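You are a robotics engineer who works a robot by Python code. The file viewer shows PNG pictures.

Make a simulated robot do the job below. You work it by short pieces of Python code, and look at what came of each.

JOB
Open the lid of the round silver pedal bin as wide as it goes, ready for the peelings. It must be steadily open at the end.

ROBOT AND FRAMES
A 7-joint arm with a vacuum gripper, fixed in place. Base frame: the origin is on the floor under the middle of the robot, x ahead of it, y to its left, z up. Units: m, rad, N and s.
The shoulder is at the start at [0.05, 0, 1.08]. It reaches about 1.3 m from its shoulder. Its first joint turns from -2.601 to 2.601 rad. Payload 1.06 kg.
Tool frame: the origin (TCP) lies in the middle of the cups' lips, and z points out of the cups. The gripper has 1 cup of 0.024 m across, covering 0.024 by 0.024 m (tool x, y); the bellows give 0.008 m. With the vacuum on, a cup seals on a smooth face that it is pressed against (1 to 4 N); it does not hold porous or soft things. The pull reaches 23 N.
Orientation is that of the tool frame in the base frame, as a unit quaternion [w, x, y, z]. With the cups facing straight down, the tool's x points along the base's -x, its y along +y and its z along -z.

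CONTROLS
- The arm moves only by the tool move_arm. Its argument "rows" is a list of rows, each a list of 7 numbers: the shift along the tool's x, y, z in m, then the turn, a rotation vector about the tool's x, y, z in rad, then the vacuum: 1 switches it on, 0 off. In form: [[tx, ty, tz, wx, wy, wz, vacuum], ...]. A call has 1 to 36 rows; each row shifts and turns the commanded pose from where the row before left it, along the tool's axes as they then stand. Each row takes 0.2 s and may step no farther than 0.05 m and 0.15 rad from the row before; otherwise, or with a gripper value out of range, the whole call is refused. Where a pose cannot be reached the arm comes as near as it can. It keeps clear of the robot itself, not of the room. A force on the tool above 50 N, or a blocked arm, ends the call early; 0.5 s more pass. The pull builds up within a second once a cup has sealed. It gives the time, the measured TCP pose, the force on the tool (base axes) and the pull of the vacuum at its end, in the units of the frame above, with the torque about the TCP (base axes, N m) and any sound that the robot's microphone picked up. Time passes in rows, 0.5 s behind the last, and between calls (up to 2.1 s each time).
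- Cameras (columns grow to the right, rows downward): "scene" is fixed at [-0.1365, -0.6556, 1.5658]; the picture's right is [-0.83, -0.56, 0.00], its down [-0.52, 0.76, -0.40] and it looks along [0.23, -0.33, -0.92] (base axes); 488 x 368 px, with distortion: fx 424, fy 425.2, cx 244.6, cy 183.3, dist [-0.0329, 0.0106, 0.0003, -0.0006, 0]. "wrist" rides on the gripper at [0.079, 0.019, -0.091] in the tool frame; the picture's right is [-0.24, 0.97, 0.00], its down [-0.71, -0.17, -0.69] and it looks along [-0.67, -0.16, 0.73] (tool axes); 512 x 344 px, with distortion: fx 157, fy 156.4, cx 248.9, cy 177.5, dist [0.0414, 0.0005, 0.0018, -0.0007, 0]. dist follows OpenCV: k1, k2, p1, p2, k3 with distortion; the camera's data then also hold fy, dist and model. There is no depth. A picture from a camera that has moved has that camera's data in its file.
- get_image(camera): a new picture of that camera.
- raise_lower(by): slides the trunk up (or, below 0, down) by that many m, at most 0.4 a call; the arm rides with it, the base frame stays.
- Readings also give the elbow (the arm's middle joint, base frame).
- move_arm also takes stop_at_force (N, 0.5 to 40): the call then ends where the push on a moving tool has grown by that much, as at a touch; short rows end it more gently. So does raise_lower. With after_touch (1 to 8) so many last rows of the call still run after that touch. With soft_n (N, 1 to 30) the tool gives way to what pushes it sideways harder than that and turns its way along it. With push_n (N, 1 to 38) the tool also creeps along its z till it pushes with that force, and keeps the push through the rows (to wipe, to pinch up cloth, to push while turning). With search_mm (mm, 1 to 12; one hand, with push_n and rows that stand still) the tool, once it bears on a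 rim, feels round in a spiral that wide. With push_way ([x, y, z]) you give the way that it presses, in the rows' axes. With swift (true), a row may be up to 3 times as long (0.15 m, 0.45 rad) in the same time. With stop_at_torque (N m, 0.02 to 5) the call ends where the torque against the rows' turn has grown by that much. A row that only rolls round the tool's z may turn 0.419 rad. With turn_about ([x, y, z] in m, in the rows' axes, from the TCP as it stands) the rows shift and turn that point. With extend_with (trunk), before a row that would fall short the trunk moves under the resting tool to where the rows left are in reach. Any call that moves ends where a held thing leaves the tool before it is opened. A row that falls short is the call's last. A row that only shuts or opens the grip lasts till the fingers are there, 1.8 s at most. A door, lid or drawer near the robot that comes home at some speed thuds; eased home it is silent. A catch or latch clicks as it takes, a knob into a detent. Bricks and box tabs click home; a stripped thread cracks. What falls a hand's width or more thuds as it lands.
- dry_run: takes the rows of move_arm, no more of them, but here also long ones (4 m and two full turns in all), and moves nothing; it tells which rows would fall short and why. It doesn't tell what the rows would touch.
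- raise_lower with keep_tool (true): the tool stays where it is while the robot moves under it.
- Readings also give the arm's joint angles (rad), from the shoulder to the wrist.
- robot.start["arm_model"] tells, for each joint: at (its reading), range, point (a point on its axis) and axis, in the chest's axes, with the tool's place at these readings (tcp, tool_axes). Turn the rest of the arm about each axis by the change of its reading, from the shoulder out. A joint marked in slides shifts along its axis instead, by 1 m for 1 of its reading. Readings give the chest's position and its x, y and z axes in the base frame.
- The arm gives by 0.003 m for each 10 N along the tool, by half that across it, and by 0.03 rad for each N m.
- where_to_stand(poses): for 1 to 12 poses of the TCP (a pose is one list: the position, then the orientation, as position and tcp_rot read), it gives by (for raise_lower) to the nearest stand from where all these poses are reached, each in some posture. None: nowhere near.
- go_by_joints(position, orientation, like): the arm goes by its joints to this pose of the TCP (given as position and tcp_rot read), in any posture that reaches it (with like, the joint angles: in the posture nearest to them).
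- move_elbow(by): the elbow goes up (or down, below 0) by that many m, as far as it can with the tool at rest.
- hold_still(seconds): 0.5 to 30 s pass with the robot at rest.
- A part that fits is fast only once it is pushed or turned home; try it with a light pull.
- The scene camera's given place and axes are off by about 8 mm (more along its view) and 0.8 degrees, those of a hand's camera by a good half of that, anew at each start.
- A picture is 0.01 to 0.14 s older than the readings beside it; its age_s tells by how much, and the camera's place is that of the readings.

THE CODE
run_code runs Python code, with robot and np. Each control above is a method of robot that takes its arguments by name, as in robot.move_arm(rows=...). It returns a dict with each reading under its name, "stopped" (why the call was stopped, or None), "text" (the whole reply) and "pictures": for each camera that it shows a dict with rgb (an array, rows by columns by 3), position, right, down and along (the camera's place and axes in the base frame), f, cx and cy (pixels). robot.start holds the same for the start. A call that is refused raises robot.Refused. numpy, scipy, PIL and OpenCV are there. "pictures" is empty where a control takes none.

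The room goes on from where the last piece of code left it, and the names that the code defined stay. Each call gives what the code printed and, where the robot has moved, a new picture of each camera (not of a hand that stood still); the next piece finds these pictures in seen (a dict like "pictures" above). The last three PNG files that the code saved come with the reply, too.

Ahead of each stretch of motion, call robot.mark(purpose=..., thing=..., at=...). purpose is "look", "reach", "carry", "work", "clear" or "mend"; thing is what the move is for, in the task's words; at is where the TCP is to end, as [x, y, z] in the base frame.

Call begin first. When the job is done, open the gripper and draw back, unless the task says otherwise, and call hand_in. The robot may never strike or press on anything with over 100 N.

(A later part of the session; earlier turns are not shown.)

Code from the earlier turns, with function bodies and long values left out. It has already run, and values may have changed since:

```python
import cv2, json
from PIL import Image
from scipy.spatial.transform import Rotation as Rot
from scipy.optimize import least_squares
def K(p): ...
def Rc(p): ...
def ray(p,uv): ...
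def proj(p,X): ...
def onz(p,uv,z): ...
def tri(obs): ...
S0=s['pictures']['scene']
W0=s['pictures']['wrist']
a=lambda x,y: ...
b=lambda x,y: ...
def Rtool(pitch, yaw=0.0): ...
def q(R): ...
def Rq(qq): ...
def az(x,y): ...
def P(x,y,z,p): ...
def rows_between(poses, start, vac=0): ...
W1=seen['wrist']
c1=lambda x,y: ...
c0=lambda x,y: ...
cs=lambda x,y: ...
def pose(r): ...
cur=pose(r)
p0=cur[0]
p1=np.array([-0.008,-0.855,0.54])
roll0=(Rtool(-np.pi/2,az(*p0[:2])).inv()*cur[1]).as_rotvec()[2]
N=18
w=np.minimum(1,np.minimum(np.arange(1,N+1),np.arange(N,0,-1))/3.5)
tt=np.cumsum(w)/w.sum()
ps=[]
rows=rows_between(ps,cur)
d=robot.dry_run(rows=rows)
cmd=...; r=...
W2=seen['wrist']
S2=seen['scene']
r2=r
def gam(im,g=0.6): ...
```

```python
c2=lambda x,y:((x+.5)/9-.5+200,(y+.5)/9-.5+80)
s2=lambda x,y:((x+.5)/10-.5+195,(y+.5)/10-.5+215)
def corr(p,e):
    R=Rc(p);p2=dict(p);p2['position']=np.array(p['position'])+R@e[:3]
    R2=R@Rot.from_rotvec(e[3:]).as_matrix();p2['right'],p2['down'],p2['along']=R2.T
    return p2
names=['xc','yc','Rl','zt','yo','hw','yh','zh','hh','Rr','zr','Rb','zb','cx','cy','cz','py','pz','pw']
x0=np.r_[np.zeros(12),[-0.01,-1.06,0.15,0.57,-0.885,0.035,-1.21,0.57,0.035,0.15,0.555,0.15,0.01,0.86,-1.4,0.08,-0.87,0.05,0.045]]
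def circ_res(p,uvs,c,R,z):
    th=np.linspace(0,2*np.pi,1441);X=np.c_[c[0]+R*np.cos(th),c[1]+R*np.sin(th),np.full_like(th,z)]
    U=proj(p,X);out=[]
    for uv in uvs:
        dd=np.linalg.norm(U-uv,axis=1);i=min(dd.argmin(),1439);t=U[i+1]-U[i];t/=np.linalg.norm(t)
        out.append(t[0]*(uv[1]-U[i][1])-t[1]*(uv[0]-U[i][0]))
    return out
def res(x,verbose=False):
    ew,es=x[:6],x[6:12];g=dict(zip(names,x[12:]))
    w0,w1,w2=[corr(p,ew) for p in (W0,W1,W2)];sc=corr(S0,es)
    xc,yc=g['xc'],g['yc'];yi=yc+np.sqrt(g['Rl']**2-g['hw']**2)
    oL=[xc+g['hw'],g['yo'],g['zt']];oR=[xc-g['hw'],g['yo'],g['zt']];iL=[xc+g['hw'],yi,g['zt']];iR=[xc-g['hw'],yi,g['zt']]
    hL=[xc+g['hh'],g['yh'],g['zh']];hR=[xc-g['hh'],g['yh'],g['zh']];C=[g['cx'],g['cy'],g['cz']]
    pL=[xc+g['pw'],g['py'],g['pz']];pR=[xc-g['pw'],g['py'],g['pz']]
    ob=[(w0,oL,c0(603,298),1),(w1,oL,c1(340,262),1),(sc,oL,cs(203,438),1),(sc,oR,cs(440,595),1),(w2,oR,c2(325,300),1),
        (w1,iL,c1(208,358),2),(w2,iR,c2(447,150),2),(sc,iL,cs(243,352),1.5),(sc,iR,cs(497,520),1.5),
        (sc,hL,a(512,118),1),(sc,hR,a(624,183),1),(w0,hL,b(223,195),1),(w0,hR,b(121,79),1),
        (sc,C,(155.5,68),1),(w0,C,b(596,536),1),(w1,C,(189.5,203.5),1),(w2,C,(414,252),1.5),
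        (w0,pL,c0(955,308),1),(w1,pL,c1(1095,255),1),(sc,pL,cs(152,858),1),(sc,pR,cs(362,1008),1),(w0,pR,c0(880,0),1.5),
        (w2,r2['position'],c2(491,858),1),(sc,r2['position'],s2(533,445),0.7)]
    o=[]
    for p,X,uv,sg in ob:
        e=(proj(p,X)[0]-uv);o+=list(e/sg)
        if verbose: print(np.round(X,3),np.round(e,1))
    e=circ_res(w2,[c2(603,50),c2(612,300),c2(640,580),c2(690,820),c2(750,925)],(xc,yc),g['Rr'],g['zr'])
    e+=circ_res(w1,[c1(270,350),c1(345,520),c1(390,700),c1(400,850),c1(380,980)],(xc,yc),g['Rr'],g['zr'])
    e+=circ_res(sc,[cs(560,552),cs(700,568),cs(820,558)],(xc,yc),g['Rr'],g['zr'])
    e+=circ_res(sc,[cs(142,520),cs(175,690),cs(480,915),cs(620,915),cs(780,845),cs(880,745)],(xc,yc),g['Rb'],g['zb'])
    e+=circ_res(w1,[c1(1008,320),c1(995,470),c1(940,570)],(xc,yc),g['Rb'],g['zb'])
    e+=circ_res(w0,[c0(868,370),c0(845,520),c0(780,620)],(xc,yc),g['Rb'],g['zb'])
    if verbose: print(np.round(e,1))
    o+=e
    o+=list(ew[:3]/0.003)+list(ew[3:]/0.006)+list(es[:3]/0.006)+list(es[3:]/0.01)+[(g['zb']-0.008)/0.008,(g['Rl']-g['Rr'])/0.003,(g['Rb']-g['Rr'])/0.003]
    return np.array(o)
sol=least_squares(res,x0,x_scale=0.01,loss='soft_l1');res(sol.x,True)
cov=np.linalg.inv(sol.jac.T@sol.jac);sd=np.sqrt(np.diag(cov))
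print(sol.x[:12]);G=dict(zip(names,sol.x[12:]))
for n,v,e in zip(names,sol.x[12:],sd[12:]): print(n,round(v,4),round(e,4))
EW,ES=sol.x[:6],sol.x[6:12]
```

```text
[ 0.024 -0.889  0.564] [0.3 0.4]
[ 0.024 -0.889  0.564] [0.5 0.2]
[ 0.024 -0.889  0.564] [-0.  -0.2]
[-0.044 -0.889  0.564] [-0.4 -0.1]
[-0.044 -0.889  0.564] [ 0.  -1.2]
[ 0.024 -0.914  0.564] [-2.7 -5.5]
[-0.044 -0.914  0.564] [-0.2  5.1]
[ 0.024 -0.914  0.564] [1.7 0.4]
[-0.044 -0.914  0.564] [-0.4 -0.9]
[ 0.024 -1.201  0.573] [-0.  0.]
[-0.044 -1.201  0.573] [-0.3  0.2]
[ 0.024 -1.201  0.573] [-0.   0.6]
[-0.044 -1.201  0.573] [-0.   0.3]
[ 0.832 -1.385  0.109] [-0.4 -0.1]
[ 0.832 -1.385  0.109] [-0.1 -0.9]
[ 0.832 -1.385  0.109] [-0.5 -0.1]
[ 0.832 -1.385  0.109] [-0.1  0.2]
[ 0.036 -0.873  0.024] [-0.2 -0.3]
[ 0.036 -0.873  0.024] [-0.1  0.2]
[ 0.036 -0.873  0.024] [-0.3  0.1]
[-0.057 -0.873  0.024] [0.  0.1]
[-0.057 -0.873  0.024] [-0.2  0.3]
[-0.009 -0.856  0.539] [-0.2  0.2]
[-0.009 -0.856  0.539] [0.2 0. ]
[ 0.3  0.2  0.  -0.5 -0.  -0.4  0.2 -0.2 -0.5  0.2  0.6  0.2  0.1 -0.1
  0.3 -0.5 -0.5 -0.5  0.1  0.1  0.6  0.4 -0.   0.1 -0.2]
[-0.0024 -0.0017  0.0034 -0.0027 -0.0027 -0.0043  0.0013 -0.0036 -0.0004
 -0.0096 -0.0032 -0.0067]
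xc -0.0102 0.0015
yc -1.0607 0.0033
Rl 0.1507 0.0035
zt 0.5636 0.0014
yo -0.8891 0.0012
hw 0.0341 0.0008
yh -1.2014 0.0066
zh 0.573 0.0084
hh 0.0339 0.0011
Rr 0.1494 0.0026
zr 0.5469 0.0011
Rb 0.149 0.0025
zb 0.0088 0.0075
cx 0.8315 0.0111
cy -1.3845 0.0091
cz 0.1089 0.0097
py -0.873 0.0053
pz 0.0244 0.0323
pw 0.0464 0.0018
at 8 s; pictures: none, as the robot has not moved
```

```python
XC=-0.010
def T(y,z,p): return (np.array([XC,y,z]),Rtool(np.radians(p),az(XC,y)))
ps=[]
for t in (0.25,0.55,0.8,1.0):
    ps.append(T(-0.855+(-0.9035+0.855)*t,0.54+0.002*t,25-15*t))
rows=rows_between(ps,cmd)
robot.mark(purpose="reach",thing="tab on the lid of the pedal bin",at=list(map(float,ps[-1][0])))
r=robot.move_arm(rows=rows,stop_at_force=3);print(r['text'],r['stopped'])
cmd=ps[-1]
W3=robot.get_image(camera='wrist')['pictures']['wrist'];S3=robot.get_image(camera='scene')['pictures']['scene']
Image.fromarray(gam(W3['rgb'][90:240,170:320])).resize((1050,1050),Image.LANCZOS).save('b.png')
Image.fromarray(gam(S3['rgb'][215:325,195:305],0.8)).resize((1100,1100),Image.LANCZOS).save('a.png')
```

```text
time: 10.4
position: [-0.01, -0.9039, 0.541]
tcp_rot: [0.025, -0.023, -0.643, 0.765]
force: [0.7, 0.0, -0.7]
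ft_torque: [0.01, 0.0, -0.02]
pull: 0.0
joint angles: [1.637, 1.171, 0.147, 0.15, 0.007, 0.572, -1.576]
elbow: [0.0098, -0.6227, 0.5477]
joints allow a turn about the tool's z of: [4.538, -1.396]
trunk travel left (down, up): [-0.305, 0.405]
chest position: [0.0006, -0.0004, 0.8102]
chest axes: [[1.0, 0.0, 0.0001], [0.0, 1.0, 0.0], [-0.0001, 0.0, 1.0]] None
at 10 s; pictures: scene, wrist, b.png, a.png
```

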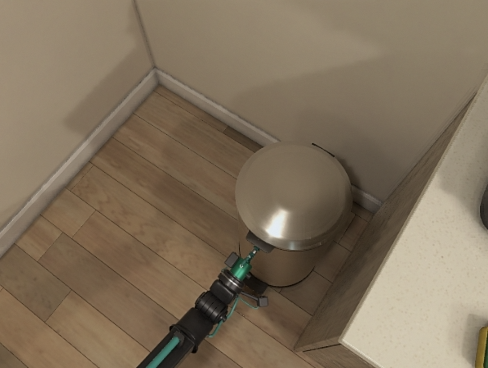

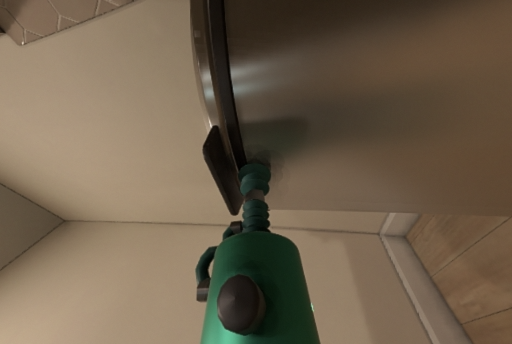

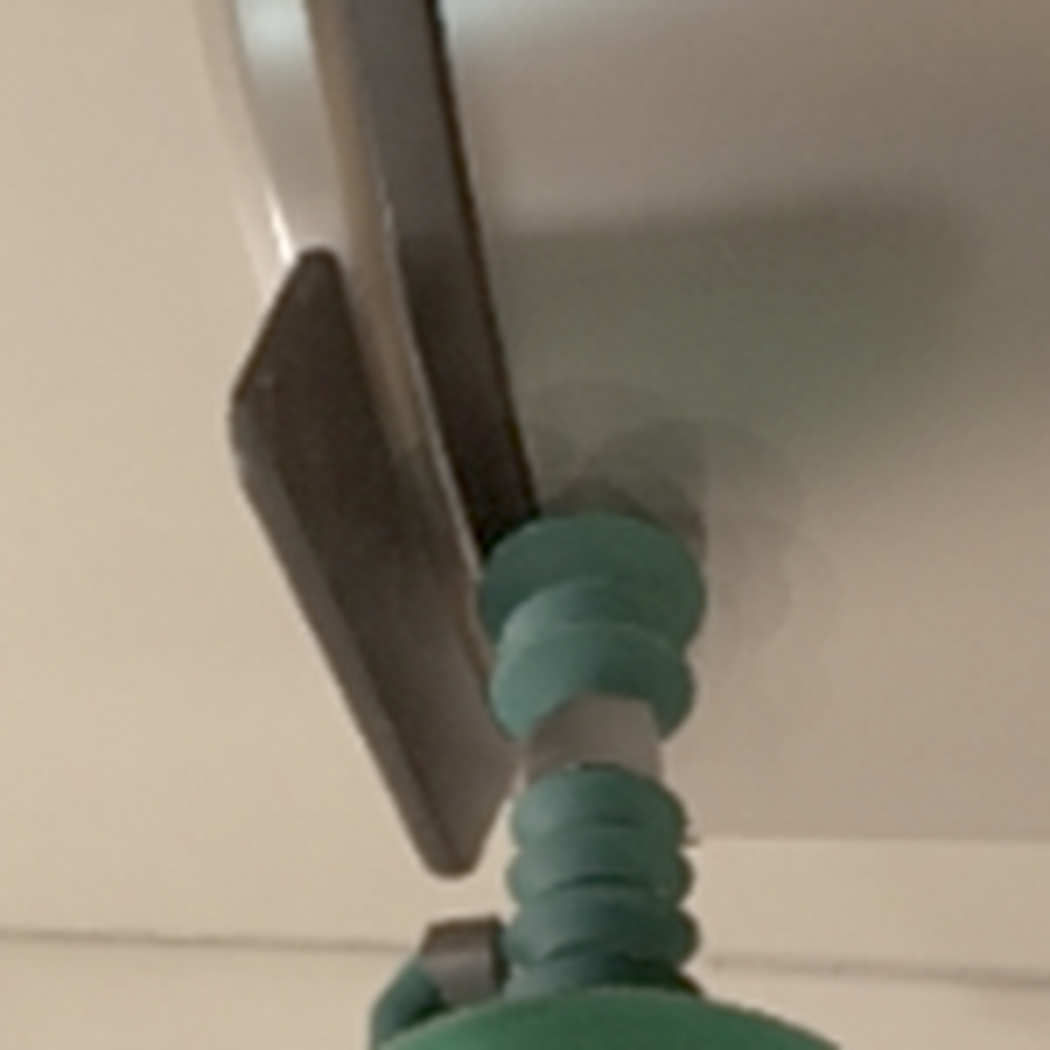

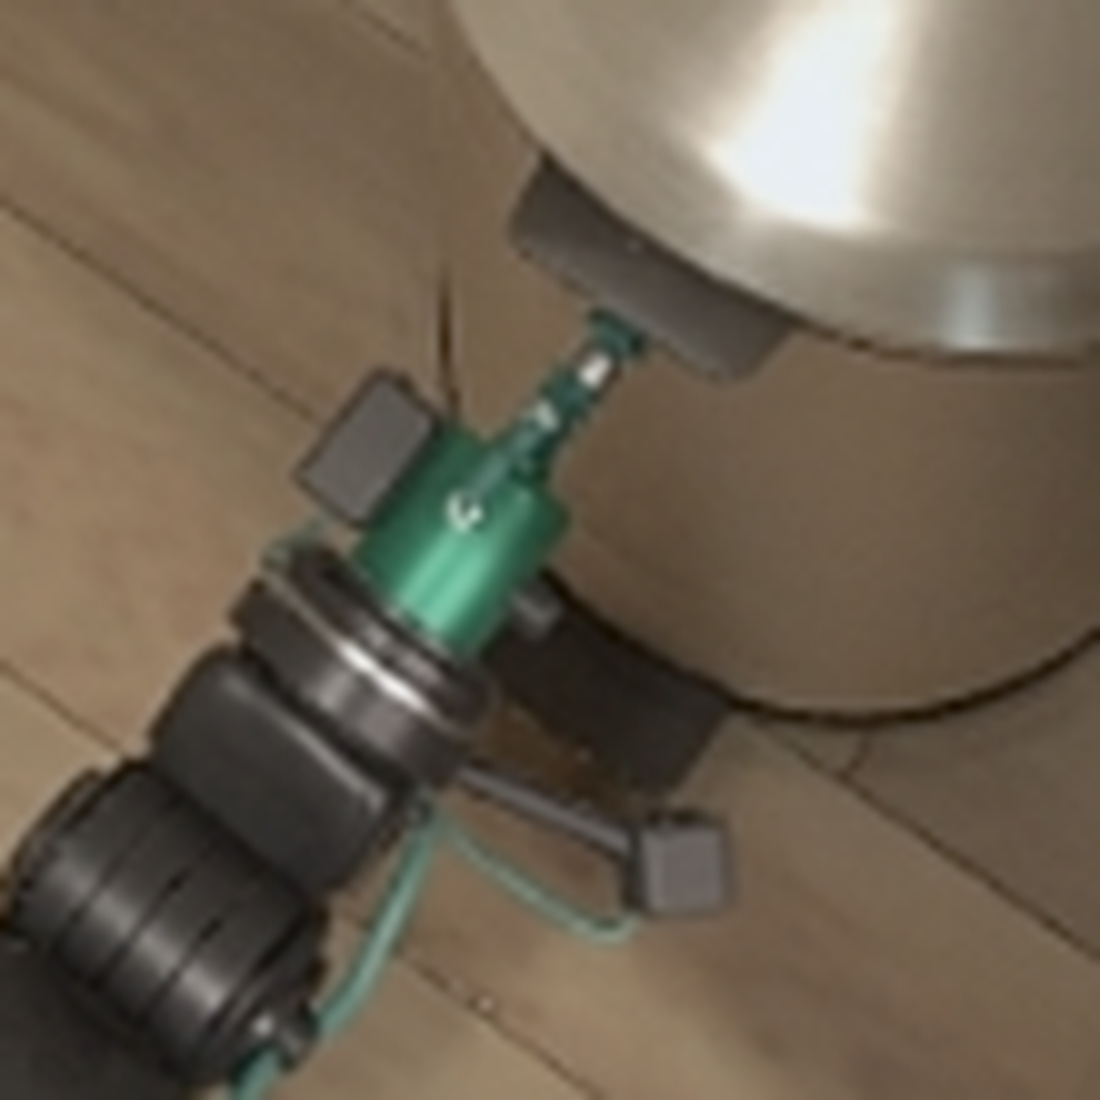

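```python
HY,HZ=-1.21,0.558
def lip(th,rr,p,h=0.003):
    t=np.radians(th);pp=np.radians(p)
    y=HY+rr*np.cos(t)-h*np.sin(t);z=HZ+rr*np.sin(t)+h*np.cos(t)
    return T(y-0.012*np.sin(pp),z-0.012*np.cos(pp),p)
ps=[lip(0,0.3086,10)]
for th in np.arange(2.5,35.1,2.5):
    ps.append(lip(th,0.3086-0.001*th/35,10+12*max(0,th-5)/30))
print([np.round(p[0][1:],4) for p in ps[:4]],ps[-1][0])
rows=rows_between(ps,cmd)
robot.mark(purpose="work",thing="lid of the pedal bin",at=list(map(float,ps[-1][0])))
r=robot.move_arm(rows=rows,stop_at_force=12);print(r['text'],r['stopped'])
cmd=ps[-1] if r['stopped'] is None else pose(r)
W4=robot.get_image(camera='wrist')['pictures']['wrist'];S4=robot.get_image(camera='scene')['pictures']['scene'];r4=r
Image.fromarray(gam(W4['rgb'])).resize((1536,1032),Image.LANCZOS).save('b.png')
Image.fromarray(gam(S4['rgb'][100:320,180:400],0.8)).resize((1100,1100),Image.LANCZOS).save('a.png')
```

```text
[array([-0.9035,  0.5492]), array([-0.904 ,  0.5626]), array([-0.9051,  0.5761]), array([-0.9069,  0.5894])] [-0.01   -0.9642  0.7258]
time: 18.7
position: [-0.0111, -0.9658, 0.7253]
tcp_rot: [0.028, -0.018, -0.559, 0.829]
force: [-0.3, 0.0, -0.9]
ft_torque: [0.0, -0.01, -0.03]
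pull: 0.1
joint angles: [1.634, 1.374, 0.159, 0.162, 0.0, 0.579, -1.573]
elbow: [0.0062, -0.6863, 0.6728]
joints allow a turn about the tool's z of: [4.538, -1.396]
trunk travel left (down, up): [-0.305, 0.405]
chest position: [0.0006, -0.0005, 0.8102]
chest axes: [[1.0, 0.0, 0.0001], [0.0, 1.0, 0.0001], [-0.0001, -0.0001, 1.0]] None
at 19 s; pictures: scene, wrist, b.png, a.png
```

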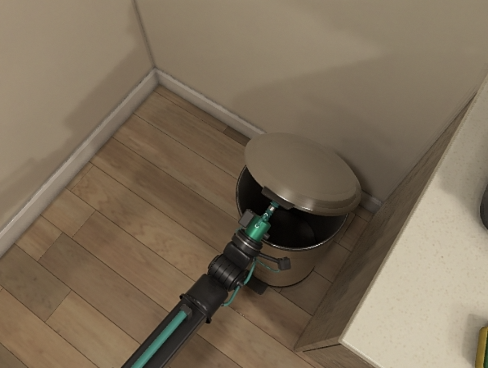

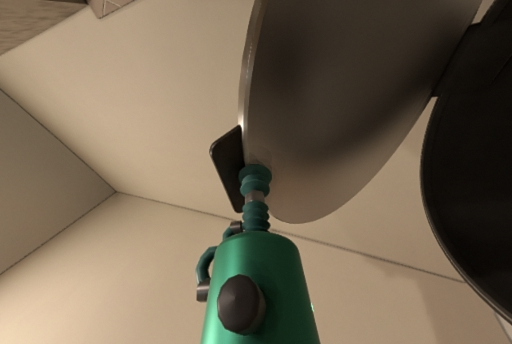

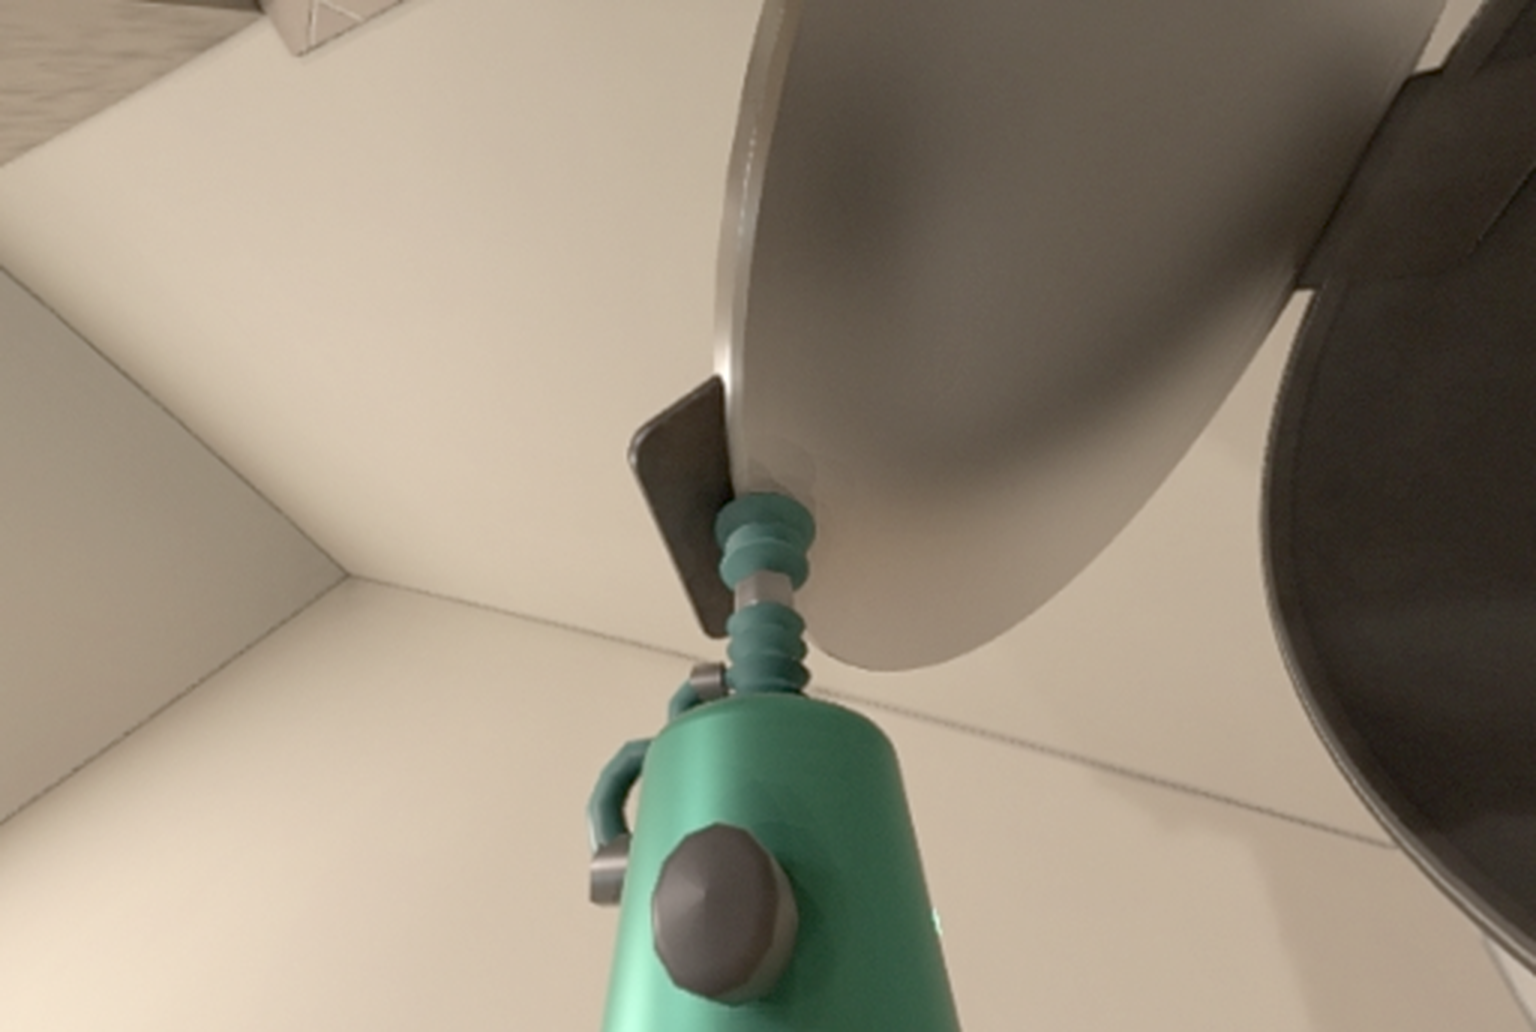

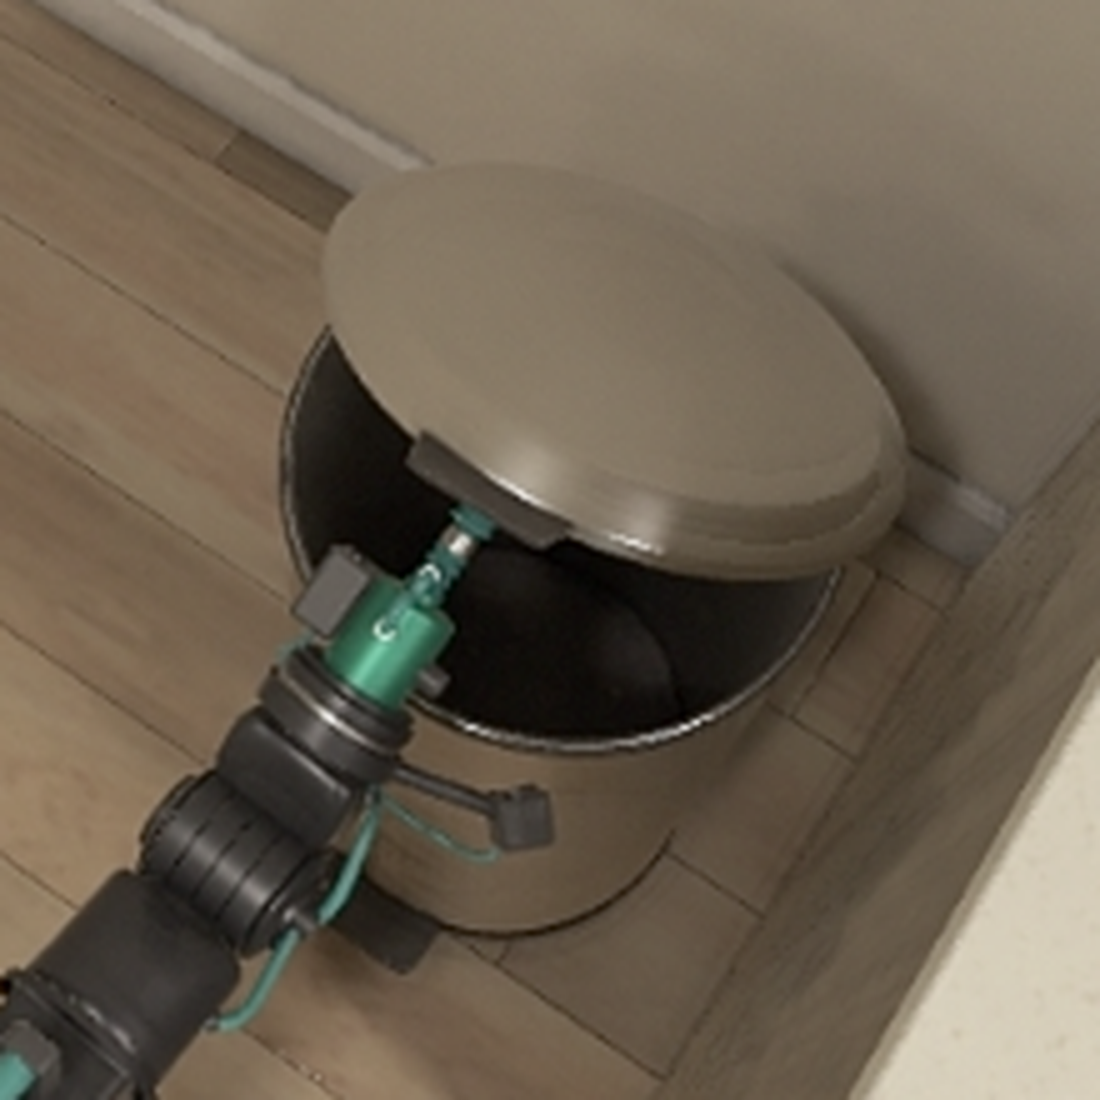

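```python
def lidpt(g,th,x,rr,h):
    return np.array([g['xc']+x,g['hy']+rr*np.cos(th)-h*np.sin(th),g['hz']+rr*np.sin(th)+h*np.cos(th)]).T
def curve_res(p,X,uvs):
    Xc=(X-p['position'])@Rc(p);ok=Xc[:,2]>0.02
    U=proj(p,X);U[~ok]=1e5;out=[]
    for uv in uvs:
        i=min(np.linalg.norm(U-uv,axis=1).argmin(),len(U)-2);t=U[i+1]-U[i];t/=np.linalg.norm(t)+1e-9
        out.append(t[0]*(uv[1]-U[i][1])-t[1]*(uv[0]-U[i][0]))
    return out
ph=np.linspace(0,2*np.pi,1441)
s4=lambda x,y:((x+.5)/5-.5+180,(y+.5)/5-.5+100)
c3=lambda x,y:((x+.5)/7-.5+170,(y+.5)/7-.5+90)
n2=['hy','hz','zl','Ru','th4','zrim','Rrim']
def res2(x,verbose=False):
    o=list(res(x[:31]));g=dict(zip(names,x[12:31]));g.update(zip(n2,x[31:]))
    o[10:18]=[0]*8
    w3,w4,w2=[corr(p,x[:6]) for p in (W3,W4,W2)];sc=corr(S0,x[6:12])
    def under(th): return lidpt(g,th,g['Ru']*np.cos(ph),g['yc']-g['hy']+g['Ru']*np.sin(ph),g['zl']-g['hz'])
    e=curve_res(w4,under(g['th4']),[b(*u) for u in [(797,15),(765,170),(746,330),(745,440),(830,650),(890,671),(980,645),(1100,560),(1200,440),(1280,315),(1440,15)]])
    e+=curve_res(w3,under(0),[c3(345,20),c3(390,230),c3(430,410),c3(470,545)])
    e+=curve_res(w2,under(0),[c2(520,50),c2(535,350),c2(575,610),c2(612,770)])
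    rim=np.c_[g['xc']+g['Rrim']*np.cos(ph),g['yc']+g['Rrim']*np.sin(ph),np.full_like(ph,g['zrim'])]
    e+=curve_res(w4,rim,[b(*u) for u in [(1300,325),(1265,460),(1265,590),(1310,730),(1400,855),(1520,965),(1470,30)]])
    e+=curve_res(sc,rim,[s4(*u) for u in [(300,365),(279,460),(295,555),(480,740),(600,756),(720,722),(820,630)]])
    for p,th,sx,uv in [(w4,g['th4'],-1,b(622,447)),(w4,g['th4'],1,b(708,645)),(sc,g['th4'],1,s4(405,463)),(sc,g['th4'],-1,s4(547,551)),(w3,0,-1,c3(222,415)),(w3,0,1,c3(440,895))]:
        e+=list(proj(p,lidpt(g,th,sx*g['hw'],g['yo']-g['hy'],g['zt']-g['hz']))[0]-uv)
    if verbose: print(np.round(e,1))
    return np.array(o+e+[(g['hy']+1.212)/0.01,(g['hz']-0.56)/0.01])
x1=np.r_[sol.x,[-1.21,0.558,0.556,0.149,np.radians(35),0.555,0.149]]
sol2=least_squares(res2,x1,x_scale=0.01,loss='soft_l1');res2(sol2.x,True)
sd=np.sqrt(np.diag(np.linalg.pinv(sol2.jac.T@sol2.jac)))
for n,v,e in zip(names+n2,sol2.x[12:],sd[12:]): print(n,round(v,4),round(e,4))
G=dict(zip(names+n2,sol2.x[12:]));EW,ES=sol2.x[:6],sol2.x[6:12];print(np.degrees(G['th4']),EW,ES)
def inlid(p,th,g=None):
    g=g or G;u=p[1]-g['hy'];v=p[2]-g['hz']
    return u*np.cos(th)+v*np.sin(th),-u*np.sin(th)+v*np.cos(th)
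print('tcp in lid frame',inlid(r['position'],G['th4']),'underside h',G['zl']-G['hz'],'rim r',G['yc']-G['hy']+G['Ru'])
```

```text
[-1.1 -0.2  0.2 -0.   1.1  0.7  1.1 -1.3 -1.   0.2  0.2  0.3  0.7  0.1
  0.   0.4 -0.1  0.  -0.5 -0.  -0.2  0.1  1.2  0.9 -0.4 -1.6  0.5 -0.
 -0.6  0.1  0.  -0.2 -0.3 -0.5 -0.6 -0.4 -0.5  0.6 -0.2 -0.7 -0.4 -0.2
  0.2  0.9 -0.4]
xc -0.0096 0.0012
yc -1.0593 0.0023
Rl 0.148 0.0035
zt 0.5634 0.0011
yo -0.8896 0.0008
hw 0.0337 0.0004
yh -1.2025 0.0061
zh 0.5728 0.0075
hh 0.0339 0.001
Rr 0.148 0.0018
zr 0.5469 0.0011
Rb 0.1477 0.002
zb 0.0107 0.0077
cx 0.8341 0.0105
cy -1.3867 0.0086
cz 0.1079 0.0089
py -0.8742 0.0051
pz 0.0245 0.0309
pw 0.0464 0.0017
hy -1.2125 0.0029
hz 0.5589 0.0022
zl 0.5555 0.0011
Ru 0.1481 0.002
th4 0.6011 0.0062
zrim 0.5553 0.0017
Rrim 0.1494 0.0017
34.44204218804913 [-0.0022 -0.002   0.0038 -0.0036 -0.0031 -0.0065] [ 0.0011 -0.0034 -0.0012 -0.0087 -0.0032 -0.0065]
tcp in lid frame (np.float64(0.2975670952691516), np.float64(-0.0023582791199558972)) underside h -0.0034103880212130733 rim r 0.301381960740993
at 19 s; pictures: none, as the robot has not moved
```

```python
HY,HZ=G['hy'],G['hz']
def onlid(th,rr,p,h=-0.0025,yawf=1.0):
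    t=np.radians(th);y=HY+rr*np.cos(t)-h*np.sin(t);z=HZ+rr*np.sin(t)+h*np.cos(t)
    return (np.array([XC,y,z]),Rtool(np.radians(p),yawf*az(XC,y)))
print(inlid(cmd[0],G['th4']))
plan=[(36.5,0.299,25.5,0),(39,0.2985,29.5,0),(41.5,0.298,33,0),(44,0.2965,36,0),(46,0.293,38,0),(48,0.286,39,0),(50,0.279,39,0),(52,0.274,38,0),(54,0.272,36,1),(56,0.272,34,1),(58,0.272,32,1),(60,0.272,30,1)]
ps=[onlid(th,rr,p) for th,rr,p,v in plan]
rows=rows_between(ps,cmd,[v for *_,v in plan])
print(robot.dry_run(rows=rows)['text'])
robot.mark(purpose="work",thing="lid of the pedal bin",at=list(map(float,ps[-1][0])))
r=robot.move_arm(rows=rows,stop_at_force=4);print(r['text'],r['stopped'])
cmd=ps[-1] if r['stopped'] is None else pose(r)
W5=robot.get_image(camera='wrist')['pictures']['wrist'];S5=robot.get_image(camera='scene')['pictures']['scene'];r5=r
Image.fromarray(gam(W5['rgb'])).resize((1536,1032),Image.LANCZOS).save('b.png')
Image.fromarray(gam(S5['rgb'][100:320,180:400],0.8)).resize((1100,1100),Image.LANCZOS).save('a.png')
```

```text
(np.float64(0.29911169859290704), np.float64(-0.0028557009587173443))
every row is in reach
time: 24.3
position: [-0.0101, -1.0593, 0.7853]
tcp_rot: [0.024, -0.012, -0.474, 0.88]
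force: [-1.7, 2.7, 2.3]
ft_torque: [-0.03, 0.0, 0.01]
pull: 23.3
joint angles: [1.628, 1.424, 0.213, 0.216, -0.007, 0.73, -1.566]
elbow: [0.0051, -0.8012, 0.6924]
joints allow a turn about the tool's z of: [4.538, -1.396]
trunk travel left (down, up): [-0.305, 0.405]
chest position: [0.0006, -0.0002, 0.8102]
chest axes: [[1.0, -0.0001, 0.0001], [0.0001, 1.0, -0.0003], [-0.0001, 0.0003, 1.0]]
stopped in row 11: the force on the tool changed by as much as was asked; the commanded pose now lies on the row's line, as far along as the tool got stopped in row 11: the force on the tool changed by as much as was asked; the commanded pose now lies on the row's line, as far along as the tool got
at 24 s; pictures: scene, wrist, b.png, a.png
```

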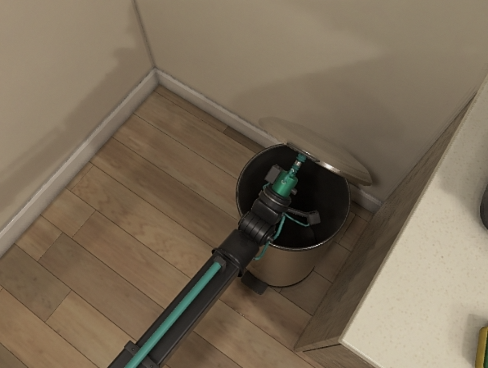

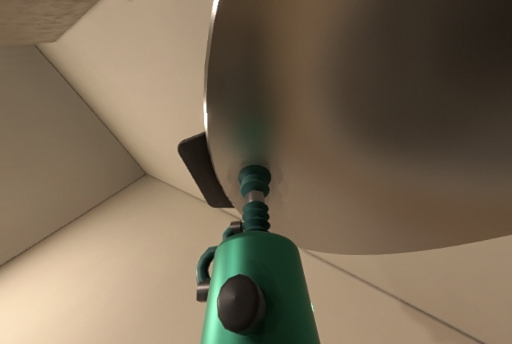

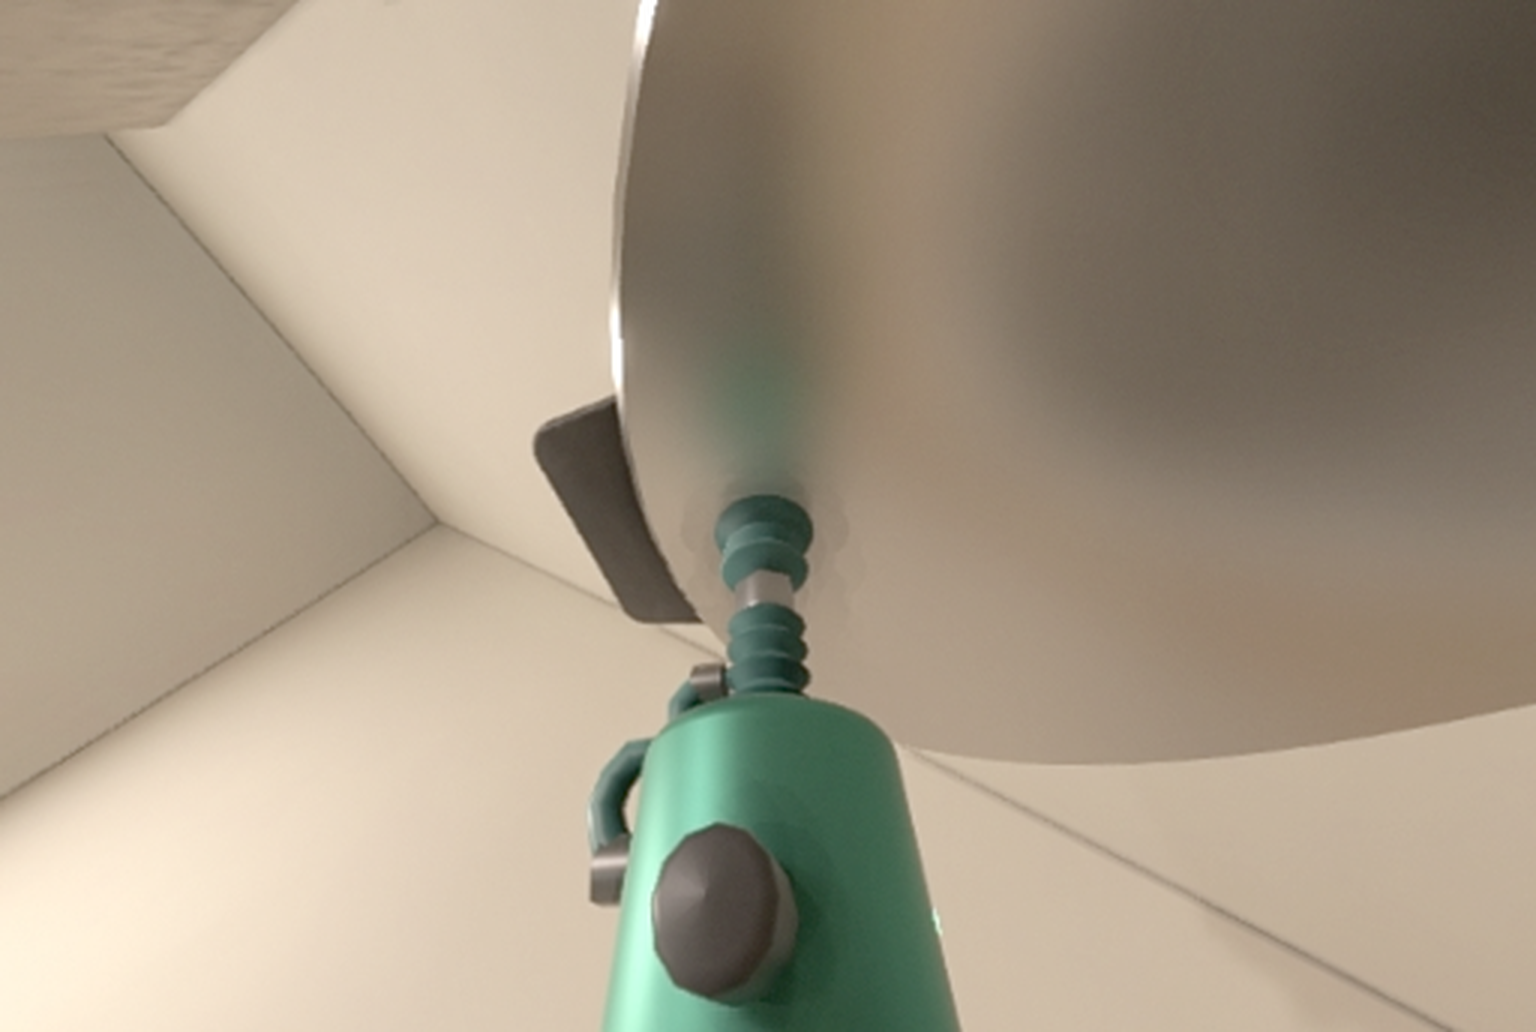

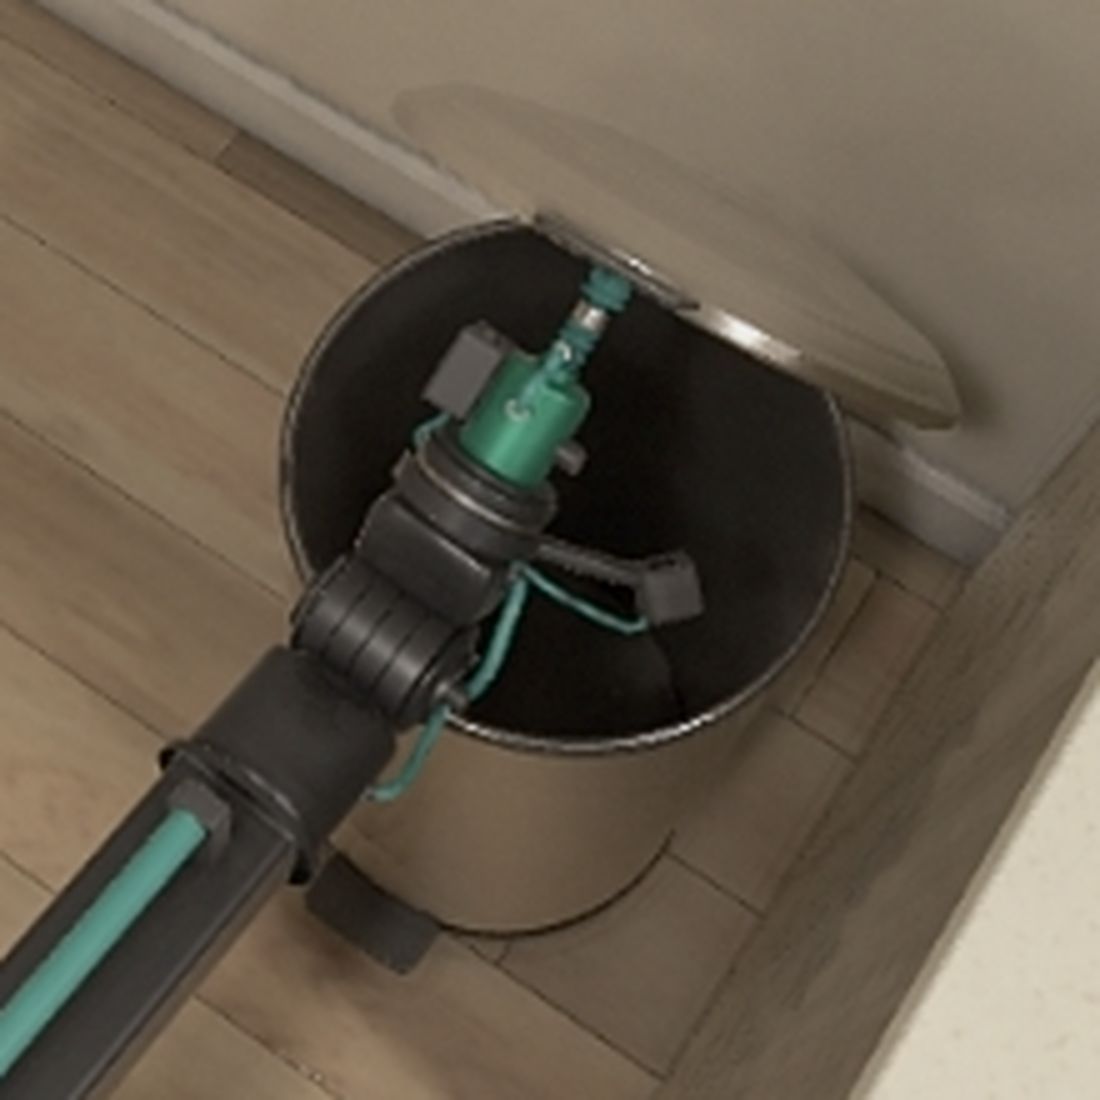

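```python
n3=['th5']
def res3(x,verbose=False):
    o=list(res2(x[:38]));g=dict(zip(names+n2+n3,x[12:]))
    w5=corr(W5,x[:6]);sc=corr(S0,x[6:12])
    und=lidpt(g,g['th5'],g['Ru']*np.cos(ph),g['yc']-g['hy']+g['Ru']*np.sin(ph),g['zl']-g['hz'])
    e=curve_res(w5,und,[b(*u) for u in [(655,15),(630,140),(621,300),(626,440),(660,555),(705,625),(920,748),(1100,765),(1300,748),(1520,709)]])
    for p,th,sx,uv in [(w5,g['th5'],-1,b(527,432)),(w5,g['th5'],1,b(632,623)),(sc,g['th5'],1,s4(534,217)),(sc,g['th5'],-1,s4(695,309))]:
        e+=list(proj(p,lidpt(g,th,sx*g['hw'],g['yo']-g['hy'],g['zt']-g['hz']))[0]-uv)
    if verbose: print(np.round(e,1))
    return np.array(o+e)
sol3=least_squares(res3,np.r_[sol2.x,np.radians(56)],x_scale=0.01,loss='soft_l1');res3(sol3.x,True)
sd=np.sqrt(np.diag(np.linalg.pinv(sol3.jac.T@sol3.jac)))
G3=dict(zip(names+n2+n3,sol3.x[12:]))
for n,v,e in zip(names+n2+n3,sol3.x[12:],sd[12:]):
    if n in ('hy','hz','zl','Ru','th5','yc','xc'): print(n,round(v,4),round(e,4))
print(np.degrees(G3['th5']),inlid(r['position'],G3['th5'],G3),G3['zl']-G3['hz'])
def shift(A,B,box):
    y0,y1,x0,x1=box
    f=lambda P:cv2.cvtColor(P['rgb'][y0:y1,x0:x1],cv2.COLOR_RGB2GRAY).astype(np.float32)
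    M=np.eye(2,3,dtype=np.float32);cc,M=cv2.findTransformECC(f(A),f(B),M,cv2.MOTION_TRANSLATION);return np.round(M[:,2],2),round(cc,3)
print('rim shift',shift(S4,S5,(225,256,295,340)),'base',shift(S4,S5,(268,294,270,312)))
print(np.degrees(np.arcsin(Rq(r['tcp_rot']).as_matrix()[2,2])))
```

```text
[ 1.  -0.2  1.2 -0.4 -0.7 -0.1  0.4  0.1  0.1 -0.4 -1.   0.1  0.  -1.2
  0.6  0.1 -2.1 -0.5]
xc -0.0092 0.0012
yc -1.0575 0.0022
hy -1.2078 0.002
hz 0.56 0.0019
zl 0.5561 0.001
Ru 0.146 0.0018
th5 0.9879 0.007
56.60421280565776 (np.float64(0.26984522334792316), np.float64(7.201858712882481e-05)) -0.003901036176036765
rim shift (array([0.04, 0.03], dtype=float32), 0.994) base (array([0.11, 0.01], dtype=float32), 0.92)
33.385418309562205
at 24 s; pictures: none, as the robot has not moved
```

```python
cmd=onlid(56.44,0.272,33.56);print(cmd[0],r['position'])
H=np.array([0,-1.209,0.56]);TH0=56.5
t0=np.radians(TH0)
P0=cmd[0]+0.0017*np.array([0,np.cos(t0),np.sin(t0)])+np.array([-0.0006,0,0]);R0=cmd[1]
def arc(th,H=H,P0=None,R0=R0,th0=TH0,dr=0):
    P0=globals()['P0'] if P0 is None else P0
    Rx=Rot.from_euler('x',np.radians(th-th0));p=H+Rx.apply(P0-H);R=Rx*R0
    p=p+dr*np.array([0,np.cos(np.radians(th)),np.sin(np.radians(th))])
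    zt=R.apply([0,0,1]);zd=Rtool(np.arcsin(zt[2]),az(p[0],p[1])).apply([0,0,1])
    return p,Rot.from_rotvec(np.cross(zt,zd))*R
ps=[arc(th) for th in np.arange(58,80.1,2)]
rows=rows_between(ps,cmd,1)
print(robot.dry_run(rows=rows)['text'],ps[-1][0])
robot.mark(purpose="work",thing="lid of the pedal bin",at=list(map(float,ps[-1][0])))
r=robot.move_arm(rows=rows,stop_at_force=6);print(r['text'])
cmd=ps[-1] if r['stopped'] is None else pose(r)
W6=robot.get_image(camera='wrist')['pictures']['wrist'];S6=robot.get_image(camera='scene')['pictures']['scene'];r6=r
print('rim shift',shift(S4,S6,(225,256,305,345)),'base',shift(S4,S6,(268,294,280,312)))
Image.fromarray(gam(S6['rgb'][80:300,180:400],0.8)).resize((1100,1100),Image.LANCZOS).save('a.png')
```

```text
[-0.01   -1.0601  0.7842] [-0.0101, -1.0593, 0.7853]
every row is in reach [-0.0106 -1.1616  0.8267]
time: 29.2
position: [-0.0101, -1.1599, 0.8256]
tcp_rot: [0.027, -0.009, -0.64, 0.768]
force: [2.0, 1.0, 1.4]
ft_torque: [0.06, -0.07, 0.03]
pull: 22.4
joint angles: [1.623, 1.552, 0.244, 0.248, -0.017, 0.201, -1.574]
elbow: [0.0028, -0.8725, 0.7926]
joints allow a turn about the tool's z of: [4.538, -1.396]
trunk travel left (down, up): [-0.305, 0.405]
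chest position: [0.0007, -0.0003, 0.8102]
chest axes: [[1.0, 0.0, -0.0001], [0.0, 1.0, -0.0002], [0.0001, 0.0002, 1.0]]
rim shift (array([-0.07,  0.03], dtype=float32), 0.999) base (array([ 0.28, -0.04], dtype=float32), 0.863)
at 29 s; pictures: scene, wrist, a.png
```

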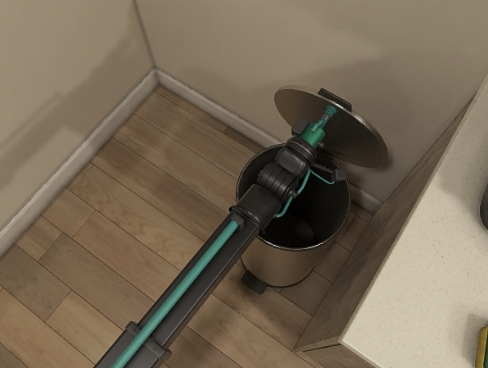

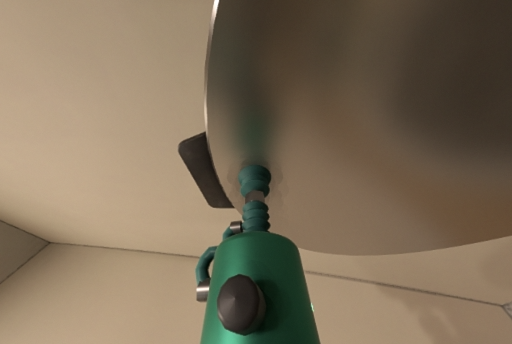

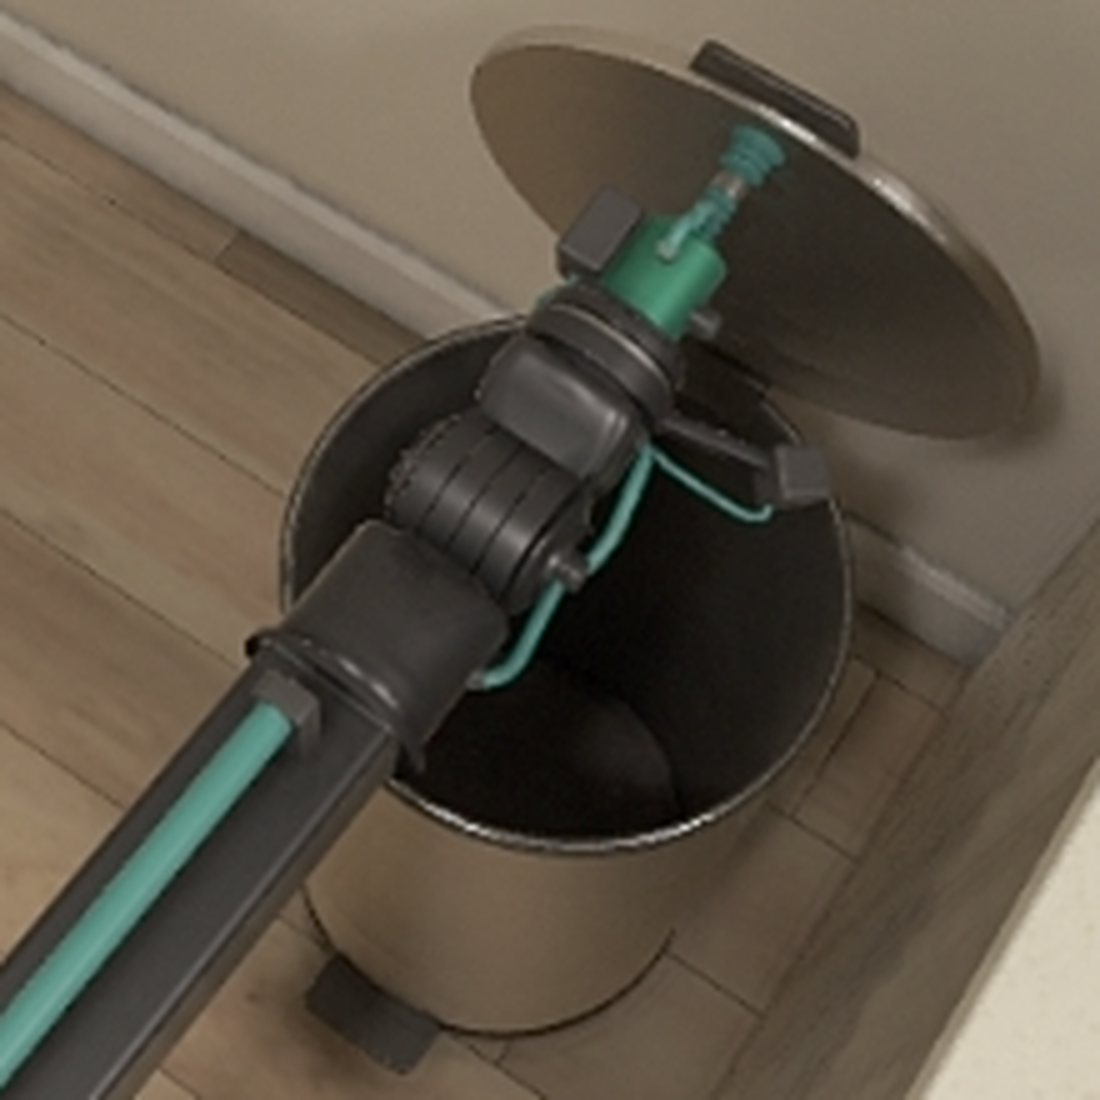

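```python
ths=np.arange(82,106.1,2)
ps=[arc(th,P0=P0+np.array([0.0004,0,0]),dr=0.0004) for th in ths]
rows=rows_between(ps,cmd,1)
print(robot.dry_run(rows=rows)['text'],ps[-1][0])
robot.mark(purpose="work",thing="lid of the pedal bin",at=list(map(float,ps[-1][0])))
r=robot.move_arm(rows=rows,stop_at_force=3.5);print(r['text'])
def ang(p): return np.degrees(np.arctan2(p[2]-H[2],p[1]-H[1])-np.arctan2(P0[2]-H[2],P0[1]-H[1]))+TH0
print('lid angle',ang(r['position']))
cmd=ps[-1] if r['stopped'] is None else arc(ang(r['position']),P0=P0+np.array([0.0004,0,0]),dr=0.0004)
W7=robot.get_image(camera='wrist')['pictures']['wrist'];S7=robot.get_image(camera='scene')['pictures']['scene'];r7=r
print('rim shift',shift(S4,S7,(225,256,305,345)),'base',shift(S4,S7,(268,294,280,312)))
Image.fromarray(gam(S7['rgb'][40:300,180:440],0.8)).resize((1040,1040),Image.LANCZOS).save('a.png')
```

```text
every row is in reach [-0.0102 -1.2834  0.8209]
time: 32.8
position: [-0.01, -1.227, 0.8302]
tcp_rot: [-0.028, 0.006, 0.732, -0.68]
force: [0.6, 0.3, 2.2]
ft_torque: [0.05, -0.05, 0.03]
pull: 22.9
joint angles: [1.62, 1.602, 0.278, 0.281, 0.003, -0.103, -1.607]
elbow: [0.0044, -0.9351, 0.8419]
joints allow a turn about the tool's z of: [4.712, -1.396]
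trunk travel left (down, up): [-0.305, 0.405]
chest position: [0.0007, -0.0002, 0.8102]
chest axes: [[1.0, 0.0, 0.0], [0.0, 1.0, -0.0003], [0.0, 0.0003, 1.0]]
stopped in row 8: the force on the tool changed by as much as was asked; the commanded pose now lies on the row's line, as far along as the tool got
lid angle 93.89912674512536
rim shift (array([-0.12, -0.02], dtype=float32), 0.999) base (array([ 0.23, -0.08], dtype=float32), 0.848)
at 33 s; pictures: scene, wrist, a.png
```

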